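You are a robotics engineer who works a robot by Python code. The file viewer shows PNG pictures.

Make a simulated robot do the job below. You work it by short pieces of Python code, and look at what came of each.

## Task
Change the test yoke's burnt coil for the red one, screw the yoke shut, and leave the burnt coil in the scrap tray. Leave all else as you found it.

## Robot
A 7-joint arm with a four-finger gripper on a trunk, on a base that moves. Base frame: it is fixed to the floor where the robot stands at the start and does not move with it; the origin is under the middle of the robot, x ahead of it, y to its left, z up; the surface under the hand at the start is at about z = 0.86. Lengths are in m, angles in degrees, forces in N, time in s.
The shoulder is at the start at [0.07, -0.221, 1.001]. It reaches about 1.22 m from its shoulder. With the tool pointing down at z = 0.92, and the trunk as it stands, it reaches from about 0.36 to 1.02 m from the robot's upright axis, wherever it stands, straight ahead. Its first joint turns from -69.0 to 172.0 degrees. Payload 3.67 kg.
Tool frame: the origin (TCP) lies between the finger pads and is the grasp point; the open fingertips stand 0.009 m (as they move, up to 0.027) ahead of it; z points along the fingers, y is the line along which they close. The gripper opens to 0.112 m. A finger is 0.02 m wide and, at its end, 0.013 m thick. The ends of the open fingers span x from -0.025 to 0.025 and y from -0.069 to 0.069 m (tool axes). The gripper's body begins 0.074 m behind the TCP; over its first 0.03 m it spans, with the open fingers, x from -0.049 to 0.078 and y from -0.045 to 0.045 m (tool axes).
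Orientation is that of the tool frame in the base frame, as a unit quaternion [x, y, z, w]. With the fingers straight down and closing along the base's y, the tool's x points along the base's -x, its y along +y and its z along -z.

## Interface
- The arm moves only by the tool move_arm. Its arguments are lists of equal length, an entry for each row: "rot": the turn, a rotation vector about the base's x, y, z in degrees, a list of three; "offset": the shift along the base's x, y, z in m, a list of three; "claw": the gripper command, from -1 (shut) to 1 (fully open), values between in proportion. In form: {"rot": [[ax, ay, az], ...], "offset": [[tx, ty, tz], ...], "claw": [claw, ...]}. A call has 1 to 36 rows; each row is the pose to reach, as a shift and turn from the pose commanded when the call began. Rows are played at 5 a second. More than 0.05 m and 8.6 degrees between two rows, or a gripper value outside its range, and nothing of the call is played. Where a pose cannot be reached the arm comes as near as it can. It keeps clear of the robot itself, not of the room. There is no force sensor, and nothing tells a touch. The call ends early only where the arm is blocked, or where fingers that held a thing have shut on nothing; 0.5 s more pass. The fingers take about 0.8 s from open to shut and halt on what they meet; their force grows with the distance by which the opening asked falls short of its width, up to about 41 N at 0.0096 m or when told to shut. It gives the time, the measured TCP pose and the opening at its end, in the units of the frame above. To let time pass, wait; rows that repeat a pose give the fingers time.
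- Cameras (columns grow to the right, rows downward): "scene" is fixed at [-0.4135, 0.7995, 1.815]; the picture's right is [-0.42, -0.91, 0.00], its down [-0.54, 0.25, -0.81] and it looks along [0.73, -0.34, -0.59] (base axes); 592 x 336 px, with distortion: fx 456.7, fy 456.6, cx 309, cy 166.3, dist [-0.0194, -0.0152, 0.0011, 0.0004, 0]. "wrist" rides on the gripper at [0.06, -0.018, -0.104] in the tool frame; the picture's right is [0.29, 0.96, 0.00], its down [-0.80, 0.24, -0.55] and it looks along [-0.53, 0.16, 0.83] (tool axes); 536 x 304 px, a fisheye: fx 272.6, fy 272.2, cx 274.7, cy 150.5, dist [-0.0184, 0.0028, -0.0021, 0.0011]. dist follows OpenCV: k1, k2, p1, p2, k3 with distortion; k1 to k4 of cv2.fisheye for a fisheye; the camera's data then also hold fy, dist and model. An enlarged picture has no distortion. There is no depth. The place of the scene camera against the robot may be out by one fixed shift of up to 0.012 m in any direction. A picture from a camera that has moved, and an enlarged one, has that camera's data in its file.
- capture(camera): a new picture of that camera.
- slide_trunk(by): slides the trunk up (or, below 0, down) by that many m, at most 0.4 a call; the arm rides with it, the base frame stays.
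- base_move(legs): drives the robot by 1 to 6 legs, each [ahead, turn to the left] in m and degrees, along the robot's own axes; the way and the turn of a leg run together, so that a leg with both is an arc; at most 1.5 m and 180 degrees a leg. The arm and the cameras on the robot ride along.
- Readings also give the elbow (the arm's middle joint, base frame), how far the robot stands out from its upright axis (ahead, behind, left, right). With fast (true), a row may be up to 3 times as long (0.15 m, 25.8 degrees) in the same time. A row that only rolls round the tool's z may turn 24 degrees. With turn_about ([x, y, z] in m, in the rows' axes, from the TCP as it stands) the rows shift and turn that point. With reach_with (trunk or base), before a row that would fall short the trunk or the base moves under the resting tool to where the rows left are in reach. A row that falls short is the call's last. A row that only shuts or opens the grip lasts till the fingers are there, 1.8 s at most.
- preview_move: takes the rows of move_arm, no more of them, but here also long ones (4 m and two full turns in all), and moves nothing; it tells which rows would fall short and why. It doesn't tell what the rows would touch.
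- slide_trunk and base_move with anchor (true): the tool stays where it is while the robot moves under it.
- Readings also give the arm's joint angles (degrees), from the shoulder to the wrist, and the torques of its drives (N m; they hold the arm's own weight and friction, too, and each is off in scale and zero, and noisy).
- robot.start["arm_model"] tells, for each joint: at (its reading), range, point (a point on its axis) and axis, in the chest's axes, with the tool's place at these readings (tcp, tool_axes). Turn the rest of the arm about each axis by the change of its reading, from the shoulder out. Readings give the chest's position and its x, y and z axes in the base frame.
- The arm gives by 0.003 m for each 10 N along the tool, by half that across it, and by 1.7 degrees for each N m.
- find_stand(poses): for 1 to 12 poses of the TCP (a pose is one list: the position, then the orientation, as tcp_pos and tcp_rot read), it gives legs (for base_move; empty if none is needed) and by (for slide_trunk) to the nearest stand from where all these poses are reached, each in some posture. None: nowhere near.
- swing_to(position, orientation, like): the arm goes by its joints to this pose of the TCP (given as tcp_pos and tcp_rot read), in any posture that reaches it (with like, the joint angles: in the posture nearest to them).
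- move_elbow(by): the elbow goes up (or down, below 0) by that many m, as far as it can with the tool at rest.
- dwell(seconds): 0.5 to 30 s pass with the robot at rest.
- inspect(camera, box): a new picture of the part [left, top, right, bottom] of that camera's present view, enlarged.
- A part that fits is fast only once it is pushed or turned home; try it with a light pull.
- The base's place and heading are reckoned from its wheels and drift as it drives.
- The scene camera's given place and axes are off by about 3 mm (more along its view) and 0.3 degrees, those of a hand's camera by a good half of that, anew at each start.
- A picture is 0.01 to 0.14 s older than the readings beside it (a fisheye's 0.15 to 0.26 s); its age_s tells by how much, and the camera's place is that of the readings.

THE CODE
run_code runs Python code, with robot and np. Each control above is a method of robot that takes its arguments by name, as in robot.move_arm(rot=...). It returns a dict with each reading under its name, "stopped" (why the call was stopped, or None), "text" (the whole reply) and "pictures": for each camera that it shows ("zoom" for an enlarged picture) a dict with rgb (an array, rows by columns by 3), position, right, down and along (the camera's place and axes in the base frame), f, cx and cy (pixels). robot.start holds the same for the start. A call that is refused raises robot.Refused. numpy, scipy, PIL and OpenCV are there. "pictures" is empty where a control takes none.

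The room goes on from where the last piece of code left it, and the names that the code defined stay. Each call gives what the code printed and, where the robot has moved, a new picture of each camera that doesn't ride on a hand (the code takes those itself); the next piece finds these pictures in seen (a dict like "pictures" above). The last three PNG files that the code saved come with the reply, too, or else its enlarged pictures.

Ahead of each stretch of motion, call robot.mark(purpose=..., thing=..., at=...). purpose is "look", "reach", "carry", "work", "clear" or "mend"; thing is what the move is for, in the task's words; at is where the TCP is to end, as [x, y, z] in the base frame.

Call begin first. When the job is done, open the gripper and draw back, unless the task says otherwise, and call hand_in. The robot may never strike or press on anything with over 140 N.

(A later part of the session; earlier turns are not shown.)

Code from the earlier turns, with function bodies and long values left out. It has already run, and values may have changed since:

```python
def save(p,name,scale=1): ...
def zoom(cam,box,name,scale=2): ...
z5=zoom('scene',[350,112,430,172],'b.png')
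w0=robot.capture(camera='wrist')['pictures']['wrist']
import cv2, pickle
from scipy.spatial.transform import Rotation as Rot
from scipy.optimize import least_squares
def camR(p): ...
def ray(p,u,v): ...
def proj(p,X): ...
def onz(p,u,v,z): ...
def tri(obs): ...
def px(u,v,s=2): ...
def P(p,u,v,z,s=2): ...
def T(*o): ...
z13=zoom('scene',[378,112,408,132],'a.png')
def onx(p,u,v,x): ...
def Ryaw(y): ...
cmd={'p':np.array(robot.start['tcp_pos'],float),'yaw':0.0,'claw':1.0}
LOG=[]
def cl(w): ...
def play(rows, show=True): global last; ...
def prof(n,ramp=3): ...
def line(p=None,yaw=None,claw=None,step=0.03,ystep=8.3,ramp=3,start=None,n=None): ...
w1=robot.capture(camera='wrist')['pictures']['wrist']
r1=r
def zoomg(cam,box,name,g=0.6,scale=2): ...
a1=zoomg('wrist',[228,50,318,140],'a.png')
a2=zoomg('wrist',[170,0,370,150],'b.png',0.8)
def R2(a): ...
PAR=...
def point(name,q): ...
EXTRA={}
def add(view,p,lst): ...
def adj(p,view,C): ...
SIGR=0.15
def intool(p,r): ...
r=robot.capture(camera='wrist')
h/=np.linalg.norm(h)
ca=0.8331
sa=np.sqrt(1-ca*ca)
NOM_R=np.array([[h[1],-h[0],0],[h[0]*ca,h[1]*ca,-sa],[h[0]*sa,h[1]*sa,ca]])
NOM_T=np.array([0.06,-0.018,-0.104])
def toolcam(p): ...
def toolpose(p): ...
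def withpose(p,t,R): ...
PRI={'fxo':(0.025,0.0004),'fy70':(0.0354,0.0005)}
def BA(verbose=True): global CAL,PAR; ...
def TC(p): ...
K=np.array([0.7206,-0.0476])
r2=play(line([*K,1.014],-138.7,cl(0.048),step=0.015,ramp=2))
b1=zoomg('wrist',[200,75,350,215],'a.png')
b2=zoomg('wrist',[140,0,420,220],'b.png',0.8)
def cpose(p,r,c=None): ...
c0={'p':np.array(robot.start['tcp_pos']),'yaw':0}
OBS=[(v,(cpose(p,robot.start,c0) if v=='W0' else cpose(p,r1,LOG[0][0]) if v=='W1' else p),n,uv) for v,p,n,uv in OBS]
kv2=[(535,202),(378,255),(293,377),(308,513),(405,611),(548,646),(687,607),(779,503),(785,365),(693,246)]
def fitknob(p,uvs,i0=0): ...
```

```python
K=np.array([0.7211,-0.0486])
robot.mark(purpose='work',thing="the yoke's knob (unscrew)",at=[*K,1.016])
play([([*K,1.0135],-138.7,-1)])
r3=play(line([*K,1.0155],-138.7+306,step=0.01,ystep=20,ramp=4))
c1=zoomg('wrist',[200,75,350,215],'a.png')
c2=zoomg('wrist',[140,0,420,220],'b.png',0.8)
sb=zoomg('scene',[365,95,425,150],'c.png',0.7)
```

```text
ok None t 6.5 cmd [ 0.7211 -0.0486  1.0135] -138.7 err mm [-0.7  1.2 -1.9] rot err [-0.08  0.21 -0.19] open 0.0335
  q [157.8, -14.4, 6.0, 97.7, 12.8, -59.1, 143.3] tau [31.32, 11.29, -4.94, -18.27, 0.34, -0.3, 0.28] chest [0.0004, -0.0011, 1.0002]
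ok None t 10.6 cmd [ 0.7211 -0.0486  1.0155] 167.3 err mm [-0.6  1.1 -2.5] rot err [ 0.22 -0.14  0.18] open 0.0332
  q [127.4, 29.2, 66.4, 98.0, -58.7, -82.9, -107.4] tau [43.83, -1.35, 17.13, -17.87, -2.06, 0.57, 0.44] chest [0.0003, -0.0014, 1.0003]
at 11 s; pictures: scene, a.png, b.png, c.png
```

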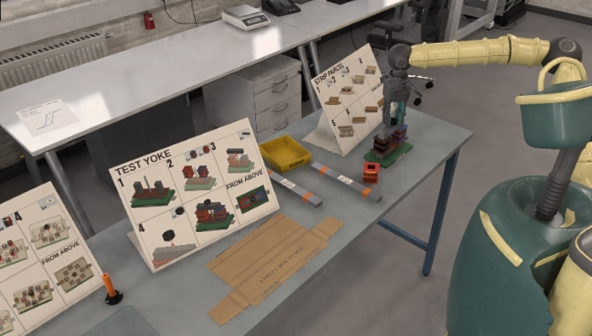

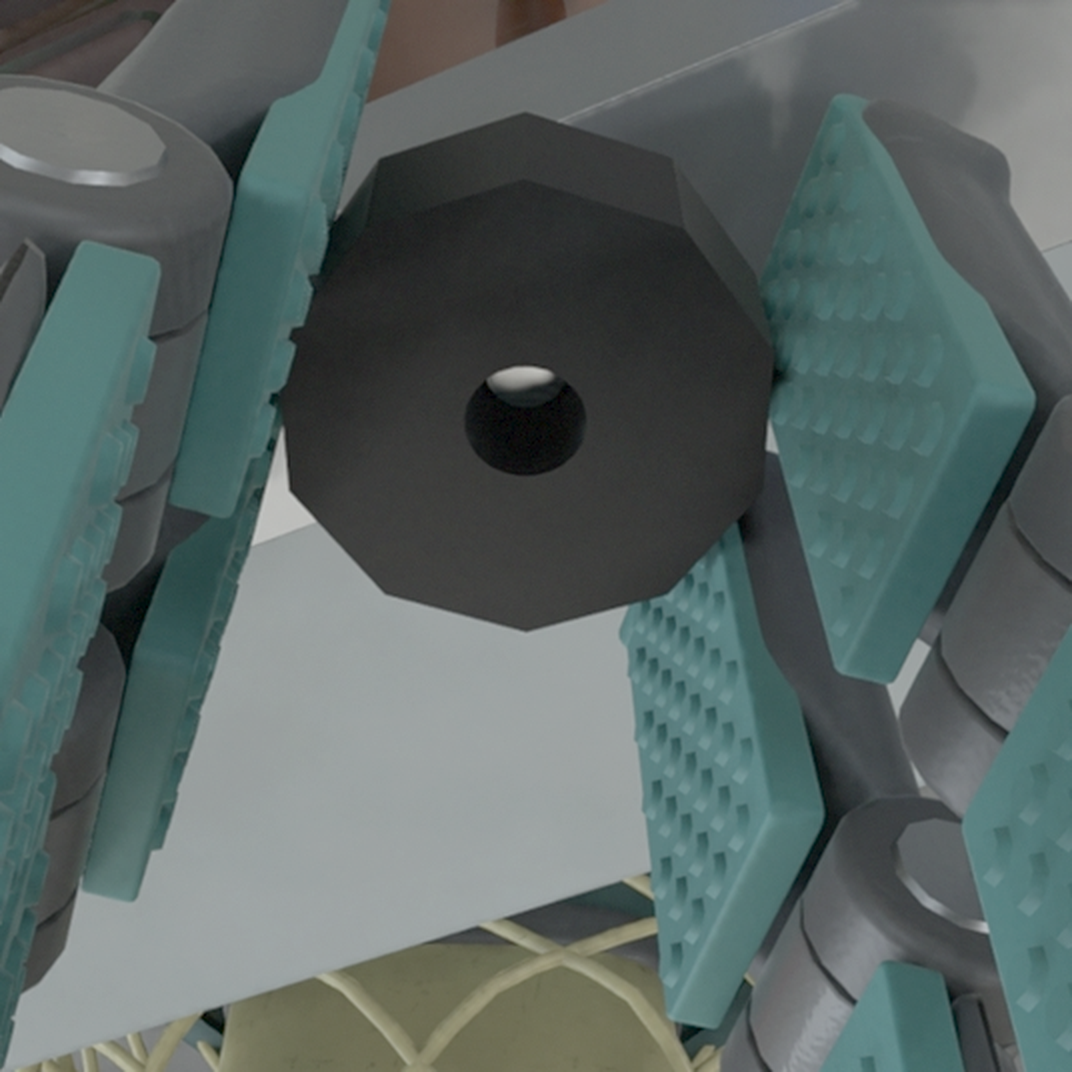

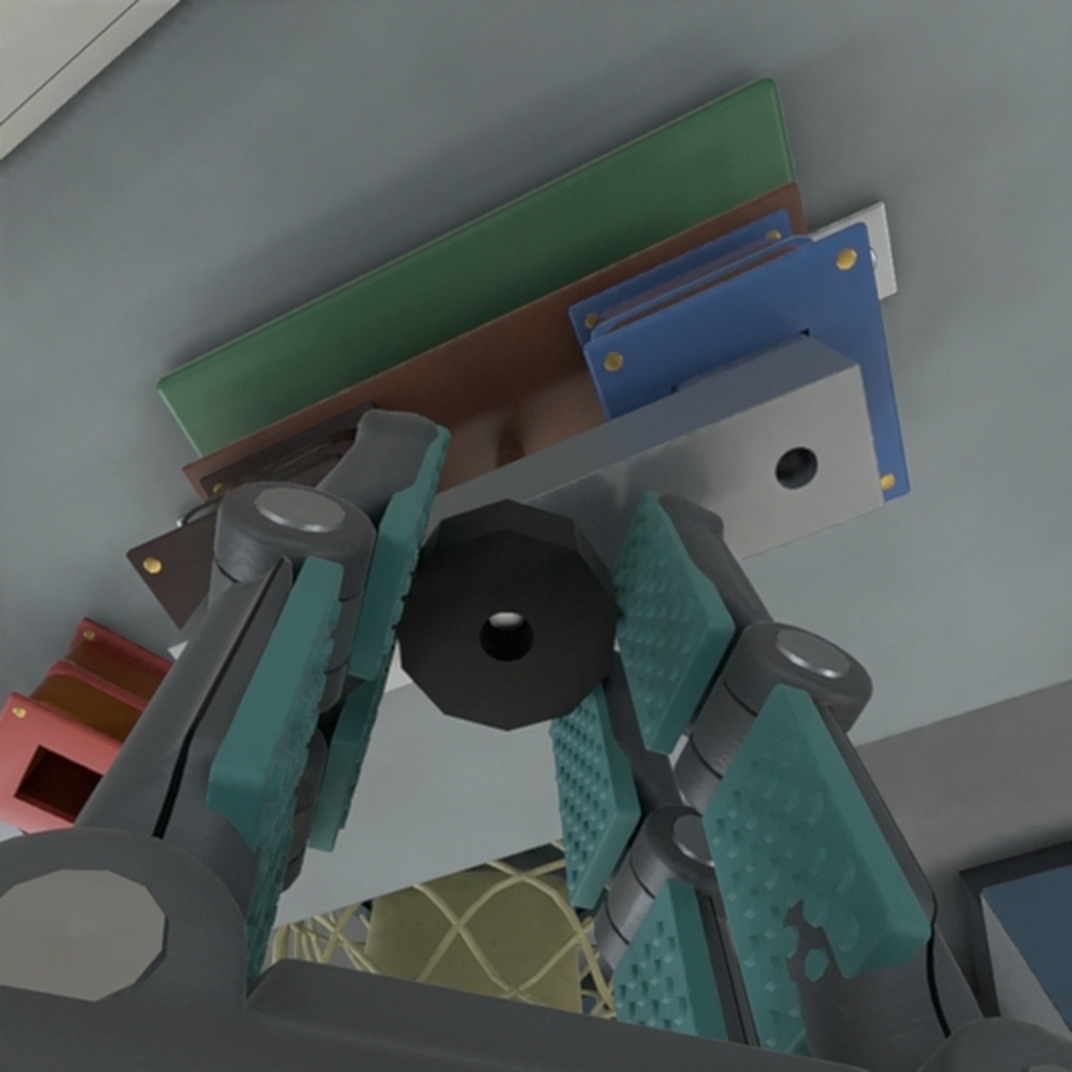

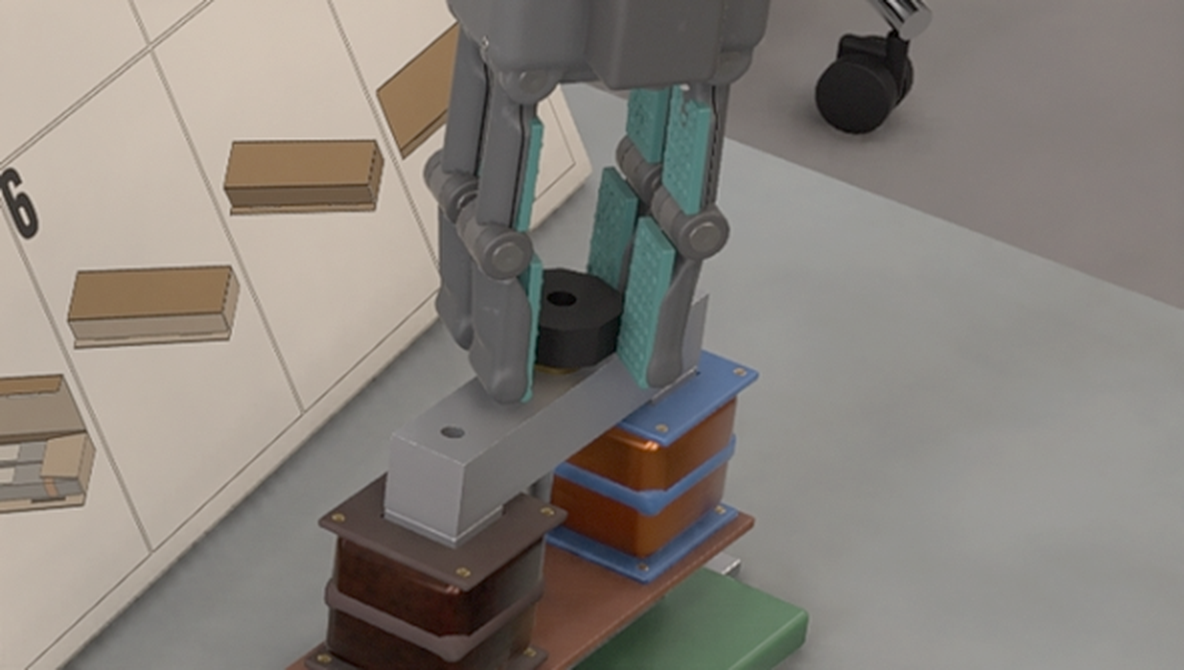

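```python
def knobz(p,uv):
    q=adj(p,'S',CAL); o,d=ray(q,*px(*uv)); c=np.array([PAR['kx'],PAR['ky']])
    t=(c-o[:2])@d[:2]/(d[:2]@d[:2]); X=o+t*d; return (X-[*c,PAR['zk']])*1000
print(knobz(sb,(561,298)),knobz(z13,(578,266)),knobz(z5,(620,87)))
print(proj(adj(sb,'S',CAL),point(('hole',1),PAR))*2+.5,proj(adj(z13,'S',CAL),point(('hole',1),PAR))*2+.5)
fitknob(c1,[(525,180),(367,228),None,(290,488),(385,594),(527,632),(668,595),(763,493),(773,352),(683,228)])
add('W3',cpose(c2,r3),[(('l',1,1,0),(613,361)),(('l',1,-1,0),(846,258)),(('l',1,1,1),(591,320)),(('b',1,1,0),(153,565)),(('hole',-1),(796,467)),(('barc',1,-1,0),(858,364)),(('barc',-1,-1,0),(885,507)),(('r',1,-1,0),(19,713)),(('r',1,-1,1),(89,635))])
BA()
zz=zoomg('scene',[378,112,408,132],'a.png',0.5)
z15=zoomg('scene',[160,200,200,250],'b.png',0.8)
z16=zoomg('scene',[128,168,168,200],'c.png',0.8)
```

```text
[0.1317 0.1769 0.9943] [-0.0529 -0.071  -0.1245] [-0.0013 -0.0017 -0.0911]
[[452.4293 431.5287]] [[307.0313 588.6546]]
knob in tool mm [ 0.7134  0.1231 10.6356] phase -16.73757450424515 rms 0.5464668411844673
rms 0.4957938014868273
{'yx': (0.7212, 0.39), 'yy': (-0.0475, 0.51), 'psi': (23.5215, 0.12), 'zbar': (0.9829, 2.02), 'd': (0.052, 0.18), 'hw': (0.0123, 0.08), 'hl': (0.0643, 0.2), 'hbar': (0.0258, 0.3), 'zk': (1.0033, 2.01), 'kx': (0.7212, 0.37), 'ky': (-0.0475, 0.49), 'kphi': (23.4675, 0.12), 'kr': (0.0179, 0.06), 'rv': (0.0216, 0.06), 'hc': (0.049, 0.18), 'zc': (0.955, 2.04), 'zr': (0.912, 2.09), 'bx': (0.7003, 0.42), 'by': (0.0002, 0.59), 'bpsi': (23.6339, 0.15), 'lx': (0.742, 0.41), 'ly': (-0.0953, 0.45), 'lpsi': (23.732, 0.17), 'rx': (0.6145, 0.58), 'ry': (0.0944, 0.84), 'rpsi': (55.1047, 0.15), 'fy70': (0.0353, 0.25), 'fz70': (0.0226, 2.09), 'fxo': (0.0247, 0.18), 'fxi': (0.0053, 0.08), 'fy48': (0.0243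, 0.19), 'fz48': (0.0252, 2.1)}
wrist [ 1.011  -0.3548 -0.2377] [ 0.225  -0.0442 -0.1037]
S [-8.3831  1.1211  3.7852] [-0.0706 -0.0293  0.0563]
W0 [ 0.2693  0.2758 -0.0329] [ 0.0739 -0.1005 -0.0083]
W1 [ 0.4636 -0.1927  0.4465] [ 0.3056 -0.084   0.5103]
W2 [-0.2063  1.2357 -0.1683] [0.0979 0.0073 0.0124]
W3 [-0.493  -1.6906 -0.2334] [-0.3466 -0.0177 -3.663 ]
out W0 ('kv', 5) [-1.7394  0.469 ]
out W1 ('kv', 3) [0.1401 1.687 ]
out T ('f48', 2, 1) [-1.8305  0.373 ]
at 11 s; pictures: a.png, b.png, c.png
```

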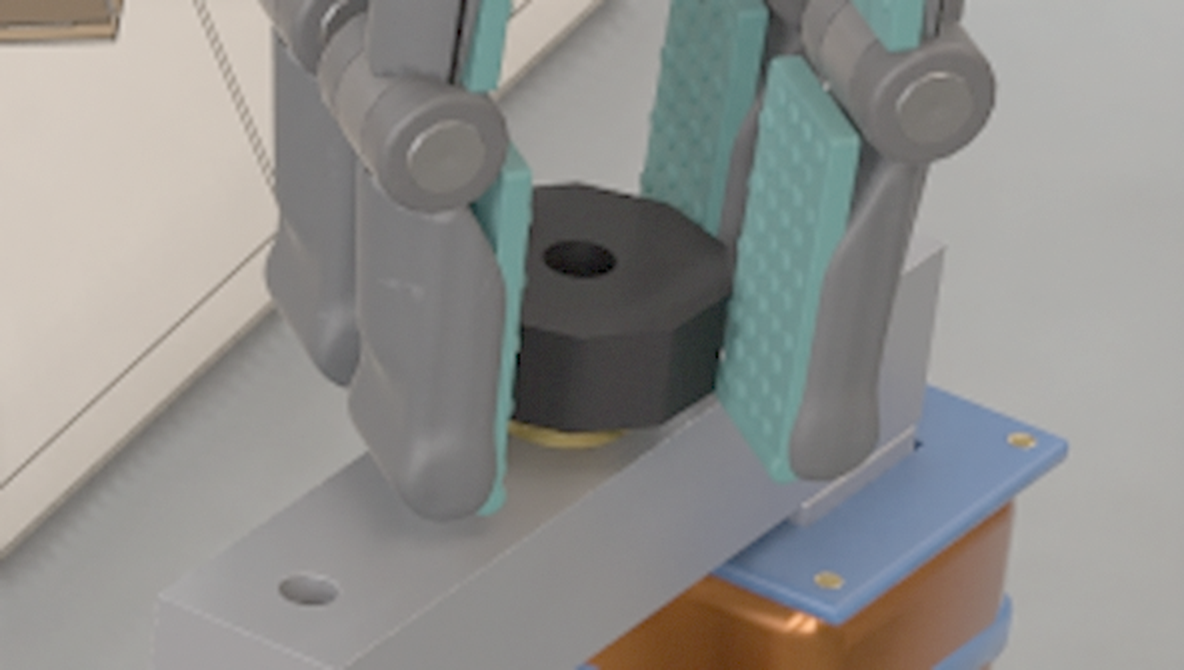

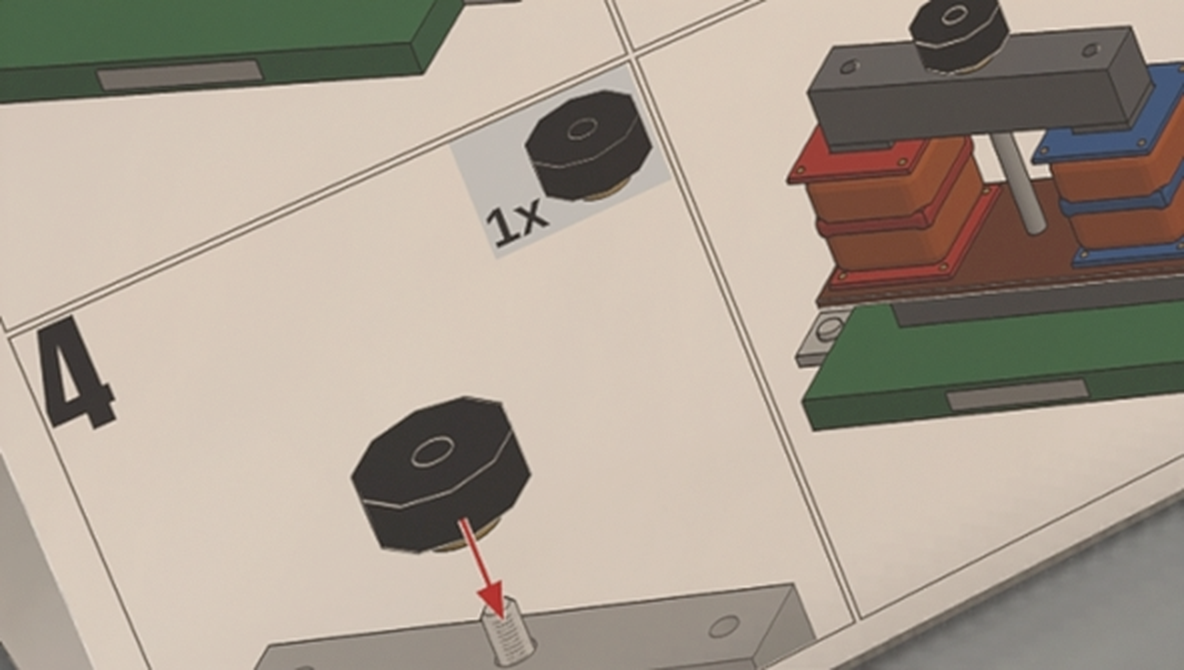

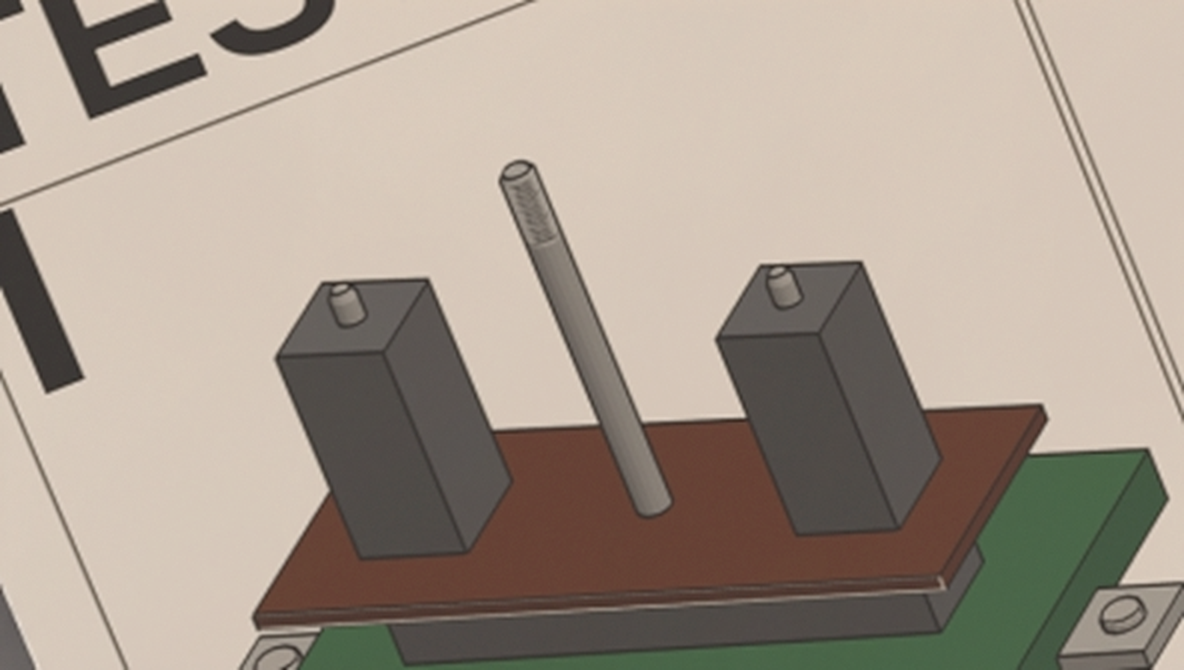

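```python
c3=zoomg('wrist',[140,0,420,220],'b.png',0.8)
print(np.abs(c3['rgb'].astype(int)-c2['rgb']).mean(), c3['age_s'],c2['age_s'])
print(toolpose(c3)[0],(toolpose(c3)[1]*Ryaw(cmd['yaw']).inv()).as_rotvec(degrees=True))
print(toolpose(c2)[0],(toolpose(c2)[1]*Ryaw(cmd['yaw']).inv()).as_rotvec(degrees=True))
print(knobz(zz,(579,258)))
```

```text
1.2275527678770328 0.226 0.226
[ 0.7194 -0.0467  1.014 ] [ 0.1778 -0.0714  0.076 ]
[ 0.7194 -0.0467  1.014 ] [ 0.1778 -0.0714  0.076 ]
[-0.0245 -0.0331  0.9275]
at 11 s; pictures: b.png
```

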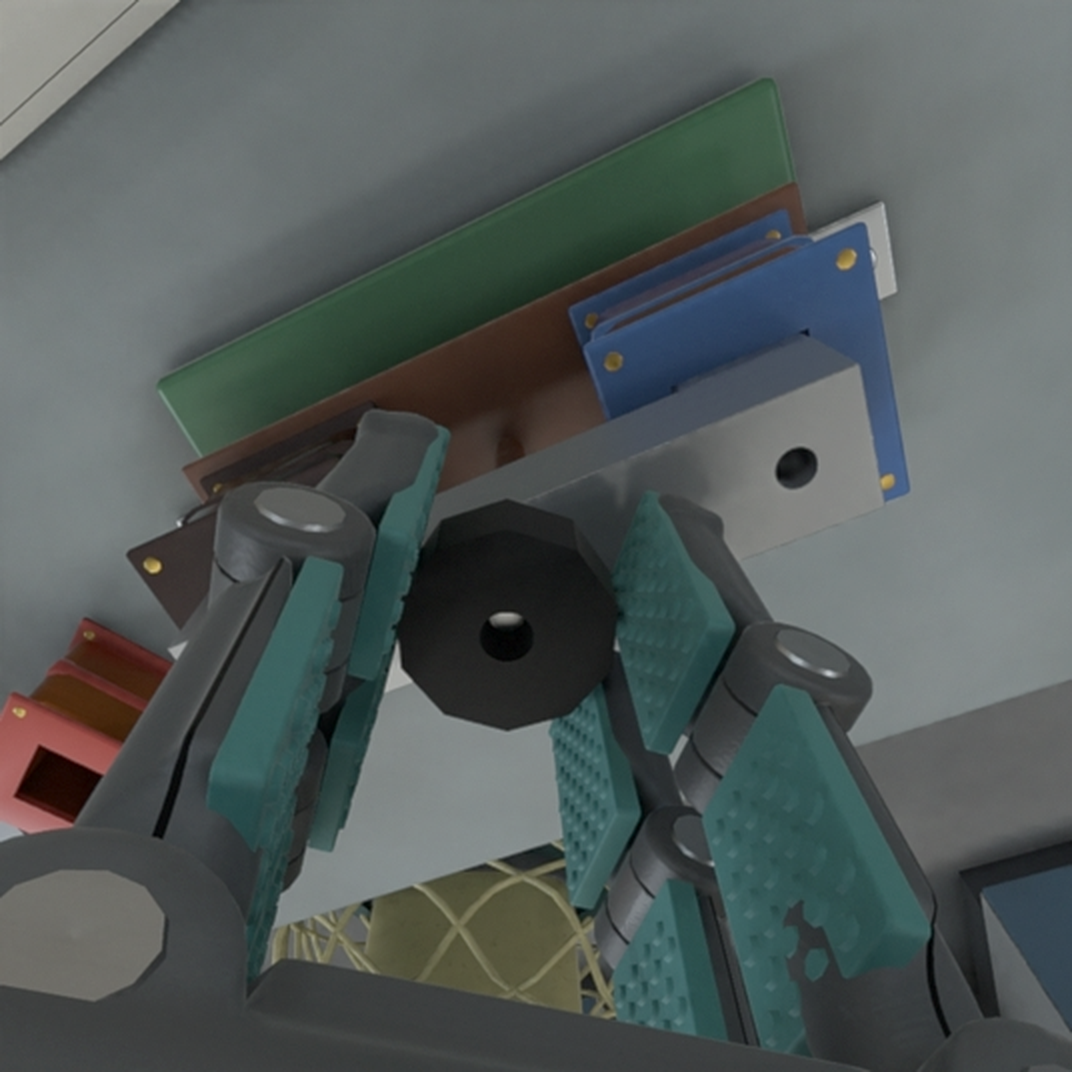

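```python
OBS=[o for o in OBS if o[0]!='W3']
print(last['elbow'])
r4=play(line([*K,1.0165],221.3,step=0.01,ystep=20,ramp=2))
zz=zoomg('scene',[378,112,408,132],'a.png',0.5)
c1=zoomg('wrist',[200,75,350,215],'b.png')
print(last['elbow'])
```

```text
[0.4538, -0.4473, 1.2752]
ok None t 11.8 cmd [ 0.7211 -0.0486  1.0165] 221.3 err mm [-1.5  1.  -2.9] rot err [0.32 0.12 0.07] open 0.0332
  q [121.9, 31.0, 73.7, 97.8, -62.9, -87.6, -159.0] tau [46.21, -1.38, 19.61, -17.51, -2.29, 1.44, 0.38] chest [-0.0, -0.0014, 1.0008]
[0.4683, -0.4609, 1.2352]
at 12 s; pictures: scene, a.png, b.png
```

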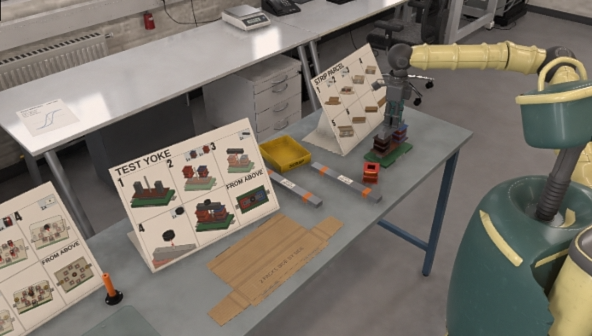

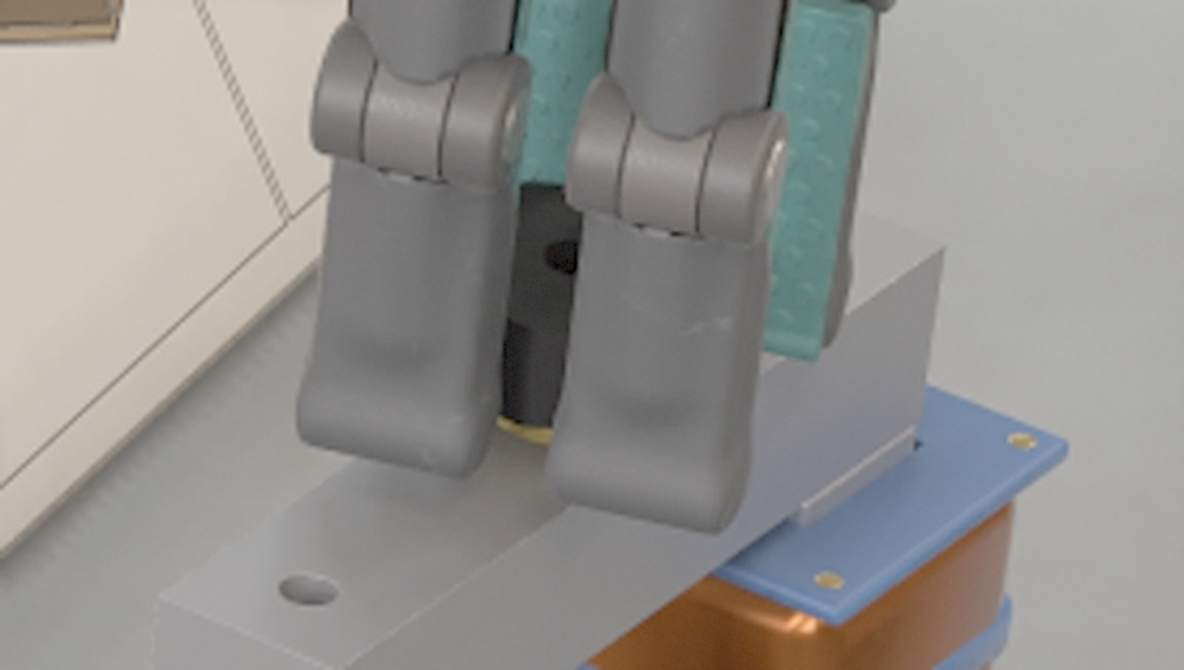

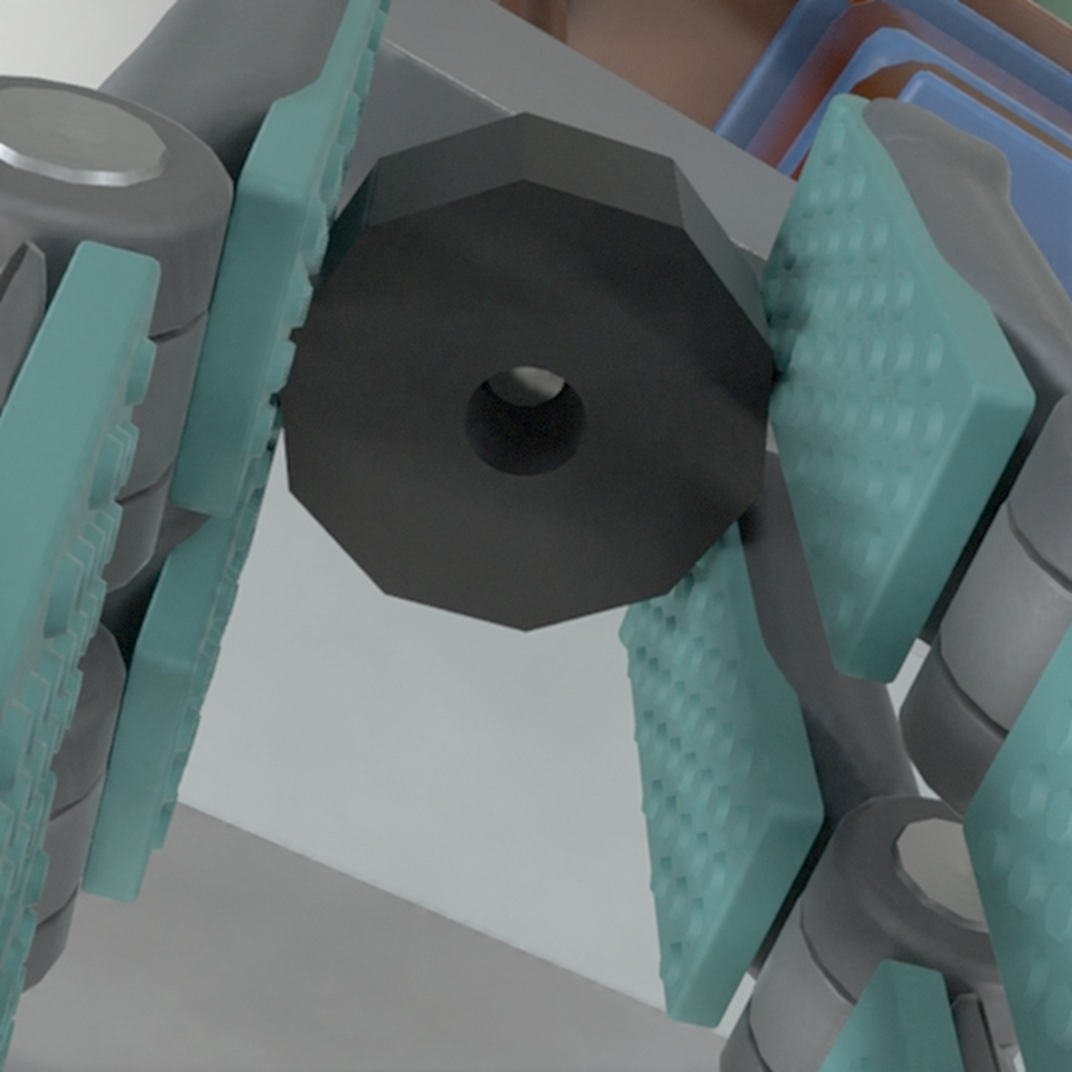

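```python
ref=zz
def shift(a,b,box=(310,150,760,520)):
    x0,y0,x1,y1=[v//2 for v in box]
    A=cv2.cvtColor(a['rgb'],cv2.COLOR_RGB2GRAY).astype(np.float32);B=cv2.cvtColor(b['rgb'],cv2.COLOR_RGB2GRAY).astype(np.float32)
    m=cv2.matchTemplate(B,A[y0:y1,x0:x1],cv2.TM_CCOEFF_NORMED); _,mx,_,(u,v)=cv2.minMaxLoc(m)
    dv=0.5*(m[v-1,u]-m[v+1,u])/(m[v-1,u]-2*m[v,u]+m[v+1,u]) if 0<v<m.shape[0]-1 else 0
    return (u-x0)*2,(v+dv-y0)*2,mx
turns=1
def unscrew_stroke():
    global turns
    z=1.0135+0.00125*turns
    robot.mark(purpose='work',thing="the yoke's knob (unscrew)",at=[*K,z+0.003])
    rows=[(np.r_[K,z],221.3,cl(0.048))]
    rows+=line([*K,z],-138.7,ystep=23,ramp=3,start=rows[-1])
    play(rows)
    rows=[(np.r_[K,z],-138.7,-1)]
    rows+=line([*K,z+0.003],221.3,ystep=22,ramp=3,start=rows[-1])
    r=play(rows); turns+=1
    zz=zoomg('scene',[378,112,408,132],'a.png',0.5); s=shift(ref,zz)
    print('turns',turns,s,'rise mm',knobz(zz,(579,257+s[1]))[2])
    return zz
zz=unscrew_stroke()
c1=zoomg('wrist',[200,75,350,215],'b.png')
```

```text
ok None t 15.9 cmd [ 0.7211 -0.0486  1.0148] -138.7 err mm [ 1.5   3.   -1.55] rot err [ 0.17  0.19 -0.08] open 0.048
  q [157.6, -13.5, 6.7, 97.5, 11.7, -59.0, 144.3] tau [32.56, 12.11, -4.65, -18.08, 0.03, -0.11, 0.05] chest [0.0005, -0.001, 1.0005]
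ok None t 20.5 cmd [ 0.7211 -0.0486  1.0177] 221.3 err mm [ 1.8   2.4  -2.45] rot err [ 0.25 -0.03  0.03] open 0.0336
  q [121.6, 30.9, 74.3, 97.5, -63.3, -88.0, -159.0] tau [45.45, -1.6, 18.95, -14.8, -1.01, -0.55, 0.49] chest [0.0006, -0.0011, 1.0011]
turns 2 (-20, np.float32(-20.390335), 0.952070415019989) rise mm 3.765423703233628
at 21 s; pictures: scene, a.png, b.png
```

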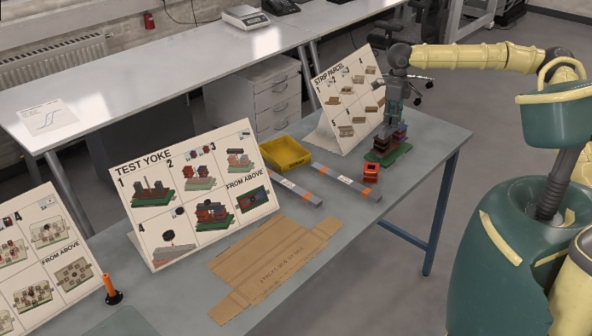

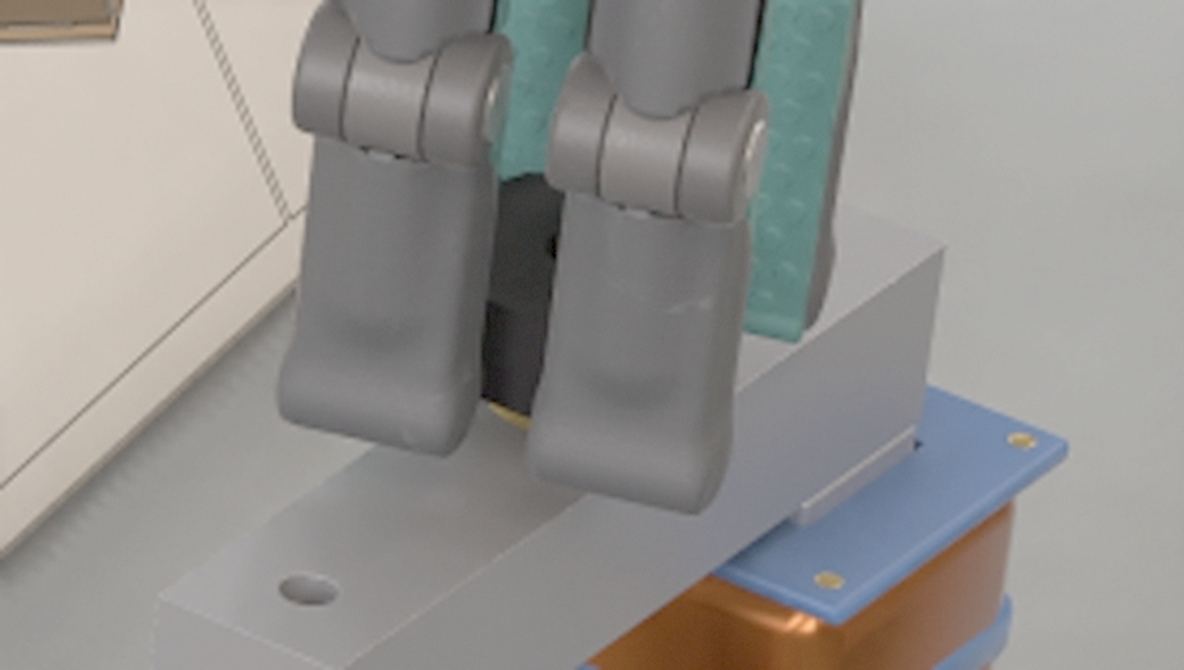

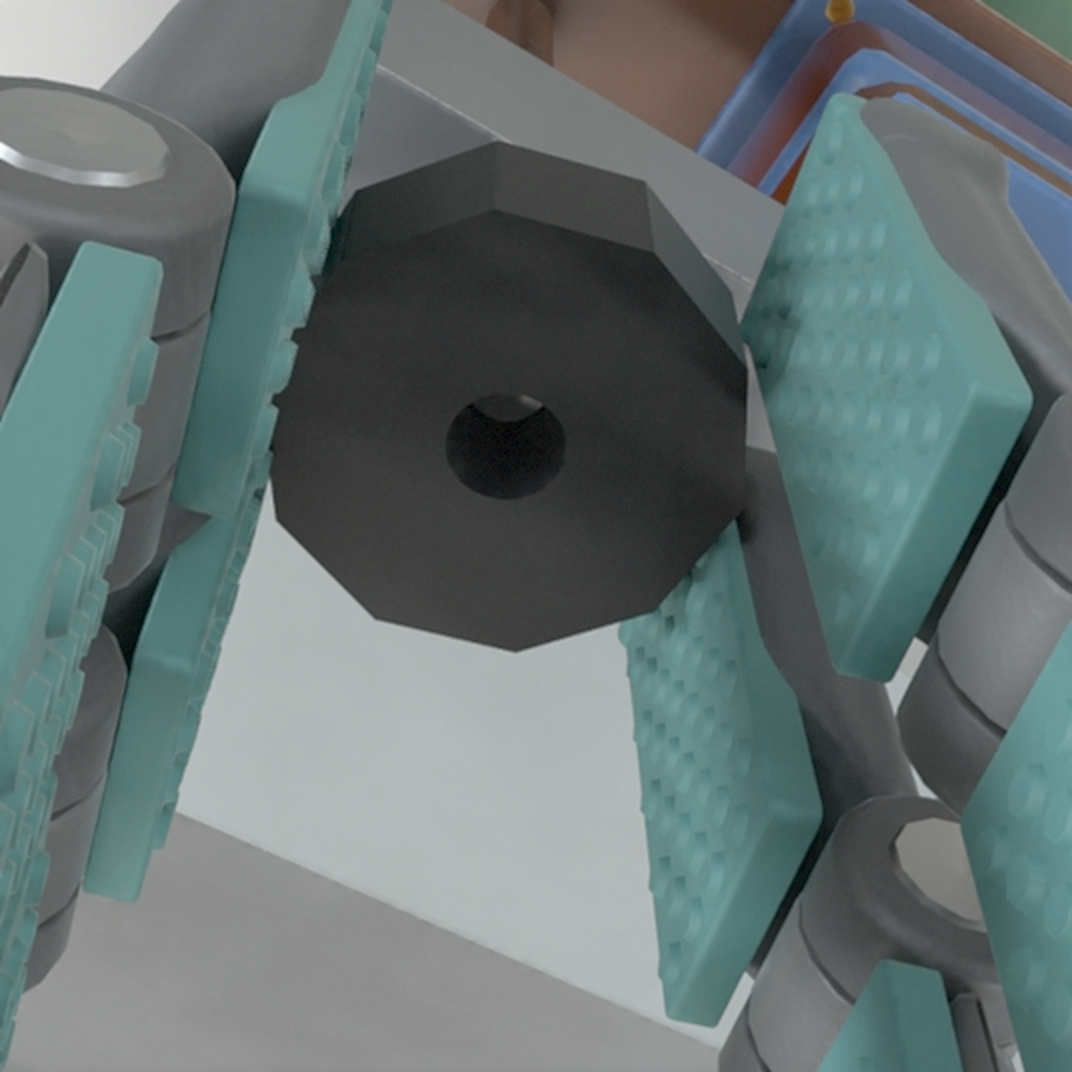

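```python
x=fitknob(c1,[(495,209),(343,259),None,(277,517),(375,618),(517,653),(653,613),(745,510),(748,372),(654,251)])
def inbase(r,x): return np.array(r['tcp_pos'])+Rot.from_quat(r['tcp_rot']).apply(x[:3])
print(inbase(last,x), toolpose(c1)[0]+toolpose(c1)[1].apply(x[:3]))
print(inbase(r4,[0.0007,0.0001,0.0106]),inbase(r3,[0.0007,0.0001,0.0106]),inbase(r2,[-0.0005,0.0016,0.0109]))
print(knobz(zz,(581,246)))
print(last['text'])
```

```text
knob in tool mm [-1.7353 -0.5825 10.9945] phase -18.418733429270723 rms 0.7636355270887636
[ 0.7212 -0.0469  1.0043] [ 0.7205 -0.0479  1.0046]
[ 0.7202 -0.0472  1.003 ] [ 0.7212 -0.0477  1.0024] [ 0.721  -0.0472  1.0009]
[-0.058  -0.0782  2.5481]
time_s: 20.5
tcp_pos: [0.7229, -0.0462, 1.0153]
tcp_rot: [0.936, 0.353, 0.001, -0.002]
opening: 0.0336
joint angles: [121.6, 30.9, 74.3, 97.5, -63.3, -88.0, -159.0]
joint torques: [45.45, -1.6, 18.95, -14.8, -1.01, -0.55, 0.49]
elbow: [0.4738, -0.4559, 1.236]
joints allow a turn about the tool's z of: [360.0, -10.0]
trunk travel left (down, up): [-0.449, 0.391]
robot x, y, heading: [-0.0033, -0.0037, 0.1]
stands out: [0.777, 0.28, 0.3, 0.547]
chest position: [0.0006, -0.0011, 1.0011]
chest axes: [[1.0, 0.0002, -0.0004], [-0.0002, 1.0, 0.0002], [0.0004, -0.0002, 1.0]]
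at 21 s; pictures: none, as the robot has not moved
```

```python
KT=np.array([0.7211,-0.0473])
def meas():
    p=robot.capture(camera='wrist')['pictures']['wrist']; return (toolpose(p)[0]+np.array(last['tcp_pos']))/2
off=np.array([0.0013,0.0024,-0.0013])   # measured minus commanded
def unscrew_stroke():
    global turns,off
    z=1.0125+0.00125*turns
    robot.mark(purpose='work',thing="the yoke's knob (unscrew)",at=[*KT,z+0.002])
    rows=[(np.r_[KT,z]-off,221.3,cl(0.048))]
    rows+=line(None,-138.7,ystep=23,ramp=3,start=rows[-1])
    play(rows); m=meas(); print('  meas',m,'off',(m-cmd['p'])*1000); off=(off+2*(m-cmd['p']))/3
    rows=[(np.r_[KT,z]-off,-138.7,-1)]
    rows+=line(np.r_[KT,z+0.004]-off,221.3,ystep=22,ramp=3,start=rows[-1])
    r=play(rows); turns+=1; m=meas(); print('  meas',m,'off',(m-cmd['p'])*1000)
    zz=zoomg('scene',[378,112,408,132],'a.png',0.5); s=shift(ref,zz)
    print('turns',turns,s,'rise mm',knobz(zz,(579,257+s[1]))[2])
    return zz
zz=unscrew_stroke()
c1=zoomg('wrist',[200,75,350,215],'b.png')
```

```text
ok None t 24.7 cmd [ 0.7198 -0.0497  1.0163] -138.7 err mm [ 1.5  1.8 -0.9] rot err [ 0.12 -0.32 -0.08] open 0.0478
  q [157.8, -12.4, 7.6, 97.9, 10.1, -58.3, 145.3] tau [33.17, 10.45, -4.51, -17.81, 0.08, 0.11, 0.28] chest [0.0002, -0.0007, 1.0009]
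  meas [ 0.7211 -0.0482  1.016 ] off [ 1.2963  1.5444 -0.3161]
ok None t 29.6 cmd [ 0.7198 -0.0491  1.0196] 221.3 err mm [ 0.3976  1.1296 -1.8441] rot err [-0.   -0.    0.39] open 0.0335
  q [121.2, 31.1, 75.2, 97.7, -63.5, -88.8, -159.0] tau [43.3, -1.68, 18.24, -12.56, -0.5, -0.41, 0.35] chest [0.0004, -0.001, 1.0008]
  meas [ 0.7198 -0.0478  1.0179] off [ 0.0126  1.3197 -1.7552]
turns 3 (2, np.float32(-25.419724), 0.9569792747497559) rise mm 4.43184409566677
at 30 s; pictures: scene, a.png, b.png
```

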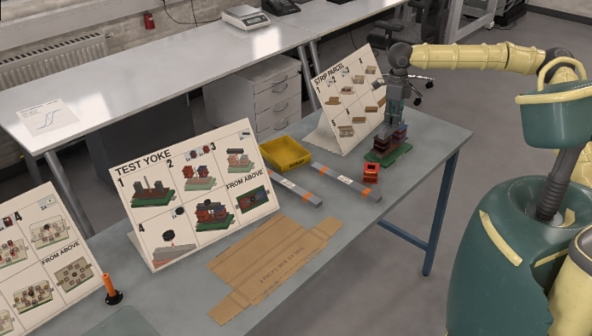

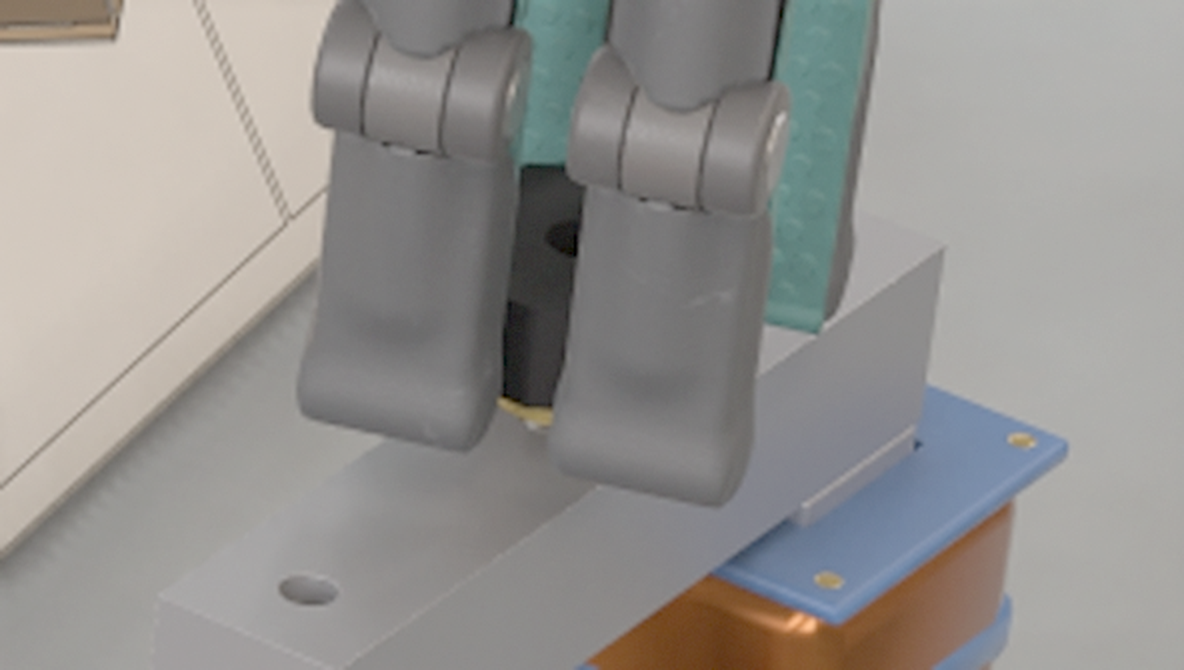

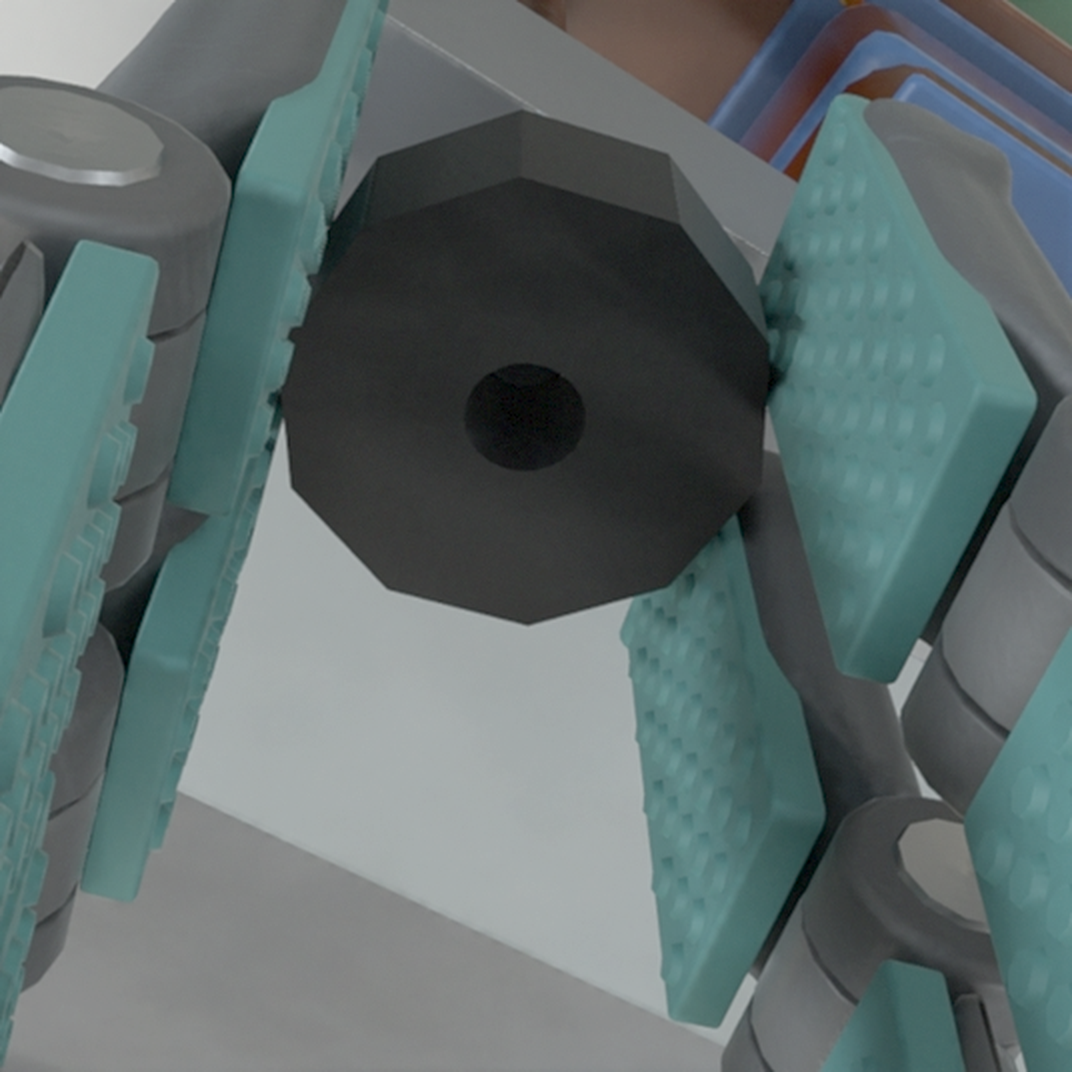

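```python
xk=fitknob(a1,[(522,272),(336,337),(230,494),(247,680),(367,814),(543,860),(717,805),(827,664),(830,481),(713,326)])
for dz in np.arange(0.005,0.013,0.001):
    Q=np.array([onz(TC(a1),*px(*a),xk[2]+dz) for a in [(483,535),(586,538),(534,587),(498,572),(571,573)]]); print(round(dz,3),np.linalg.norm(Q[:,:2]-xk[:2],axis=1)*1000)
Q=np.array([onz(TC(a1),*px(*a),xk[2]) for a in [(459,580),(608,580),(533,509),(533,653)]]); print(np.linalg.norm(Q[:,:2]-xk[:2],axis=1)*1000)
print(knobz(zz,(582,238)))
```

```text
knob in tool mm [-4.1206  0.661  62.1458] phase -18.415200219564532 rms 0.6970498642752364
0.005 [3.1366 3.1685 2.366  2.5726 2.657 ]
0.006 [3.0761 3.1133 2.7725 2.8308 2.9025]
0.007 [3.064  3.1062 3.179  3.1196 3.1798]
0.008 [3.101  3.1474 3.5856 3.4311 3.4813]
0.009 [3.1852 3.2351 3.9921 3.7597 3.8014]
0.01 [3.3131 3.3656 4.3987 4.1013 4.1357]
0.011 [3.4799 3.5343 4.8053 4.453  4.481 ]
0.012 [3.6803 3.7359 5.2119 4.8124 4.8349]
[4.3003 4.3353 4.3872 4.44  ]
[-0.0576 -0.0776  3.6227]
at 30 s; pictures: none, as the robot has not moved
```

```python
zz=unscrew_stroke()
```

```text
ok None t 33.8 cmd [ 0.7198 -0.0491  1.0169] -138.7 err mm [0.5976 1.0296 0.7059] rot err [ 0.25 -0.03 -0.34] open 0.0485
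  q [157.9, -11.5, 8.5, 97.8, 8.8, -58.7, 146.6] tau [31.42, 9.69, -3.64, -18.29, 0.05, 0.07, 0.38] chest [0.0003, -0.0011, 1.0003]
  meas [ 0.7196 -0.0481  1.0176] off [-0.1792  1.0168  0.7284]
ok None t 38.1 cmd [ 0.7208 -0.0486  1.02  ] 221.3 err mm [-1.4869  0.6877 -2.3791] rot err [-0.12  0.32  0.43] open 0.0333
  q [121.0, 31.1, 75.3, 97.6, -63.5, -89.0, -158.9] tau [44.93, -4.47, 19.63, -15.72, -1.42, 1.09, 0.3] chest [-0.0007, 0.0003, 1.0015]
  meas [ 0.7191 -0.0483  1.0173] off [-1.7247  0.2557 -2.6385]
turns 4 (6, np.float32(-27.245392), 0.9575827121734619) rise mm 4.673685537404104
at 38 s; pictures: scene, a.png
```

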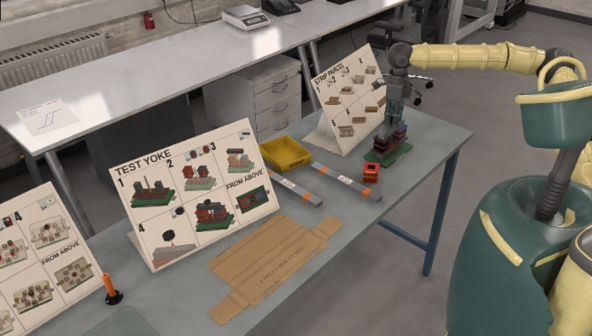

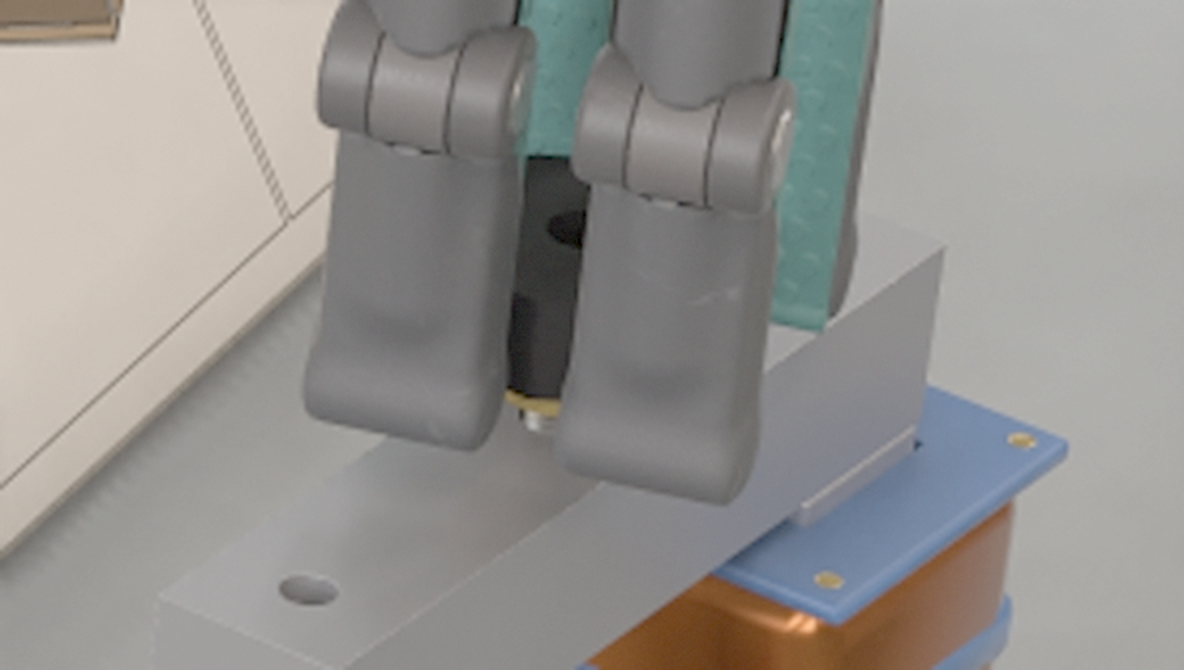

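```python
off=np.array([0.0004,0.0013,-0.0005])
def holev(zz):
    g=cv2.cvtColor(zz['rgb'],cv2.COLOR_RGB2GRAY).astype(float); col=g[40:150,279:285].mean(1); m=col.min(); 
    idx=np.where(col<m+0.4*(np.median(col[col<40])-m))[0]; return (idx.mean()+40)*2+.5
print(holev(zz),holev(ref))
def unscrew_stroke():
    global turns
    z=1.0128+0.00125*turns
    robot.mark(purpose='work',thing="the yoke's knob (unscrew)",at=[*KT,z+0.002])
    rows=[(np.r_[KT,z]-off,221.3,cl(0.048))]
    rows+=line(None,-138.7,ystep=23,ramp=3,start=rows[-1])
    play(rows); m=meas(); print('  meas',m,'off',(m-cmd['p'])*1000)
    rows=[(np.r_[KT,z]-off,-138.7,-1)]
    rows+=line(np.r_[KT,z+0.004]-off,221.3,ystep=22,ramp=3,start=rows[-1])
    r=play(rows); turns+=1; m=meas(); print('  meas',m,'off',(m-cmd['p'])*1000)
    zz=zoomg('scene',[378,112,408,132],'a.png',0.5); v=holev(zz)
    print('turns',turns,v,'rise mm',knobz(zz,(582,v))[2])
    return zz
zz=unscrew_stroke()
```

```text
229.5 257.5
ok None t 42.4 cmd [ 0.7207 -0.0486  1.0183] -138.7 err mm [ 0.2  2.5 -1.9] rot err [0.36 0.01 0.03] open 0.0479
  q [157.5, -11.0, 9.1, 97.5, 7.9, -58.5, 147.1] tau [32.17, 10.76, -4.03, -17.67, 0.2, -0.3, 0.4] chest [-0.0001, 0.0002, 1.0005]
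  meas [ 0.721  -0.0464  1.0166] off [ 0.2928  2.1842 -1.7124]
ok None t 47.0 cmd [ 0.7207 -0.0486  1.0223] 221.3 err mm [ 1.4  1.5 -0.8] rot err [-0.   -0.    0.28] open 0.0332
  q [120.5, 31.1, 76.5, 97.3, -64.0, -89.9, -158.5] tau [41.6, -3.9, 17.44, -10.13, 0.38, -0.04, 0.37] chest [-0.0, 0.0002, 1.0005]
  meas [ 0.7214 -0.0476  1.0215] off [ 0.7261  0.9852 -0.828 ]
turns 5 192.5 rise mm 9.640682301282899
at 47 s; pictures: scene, a.png
```

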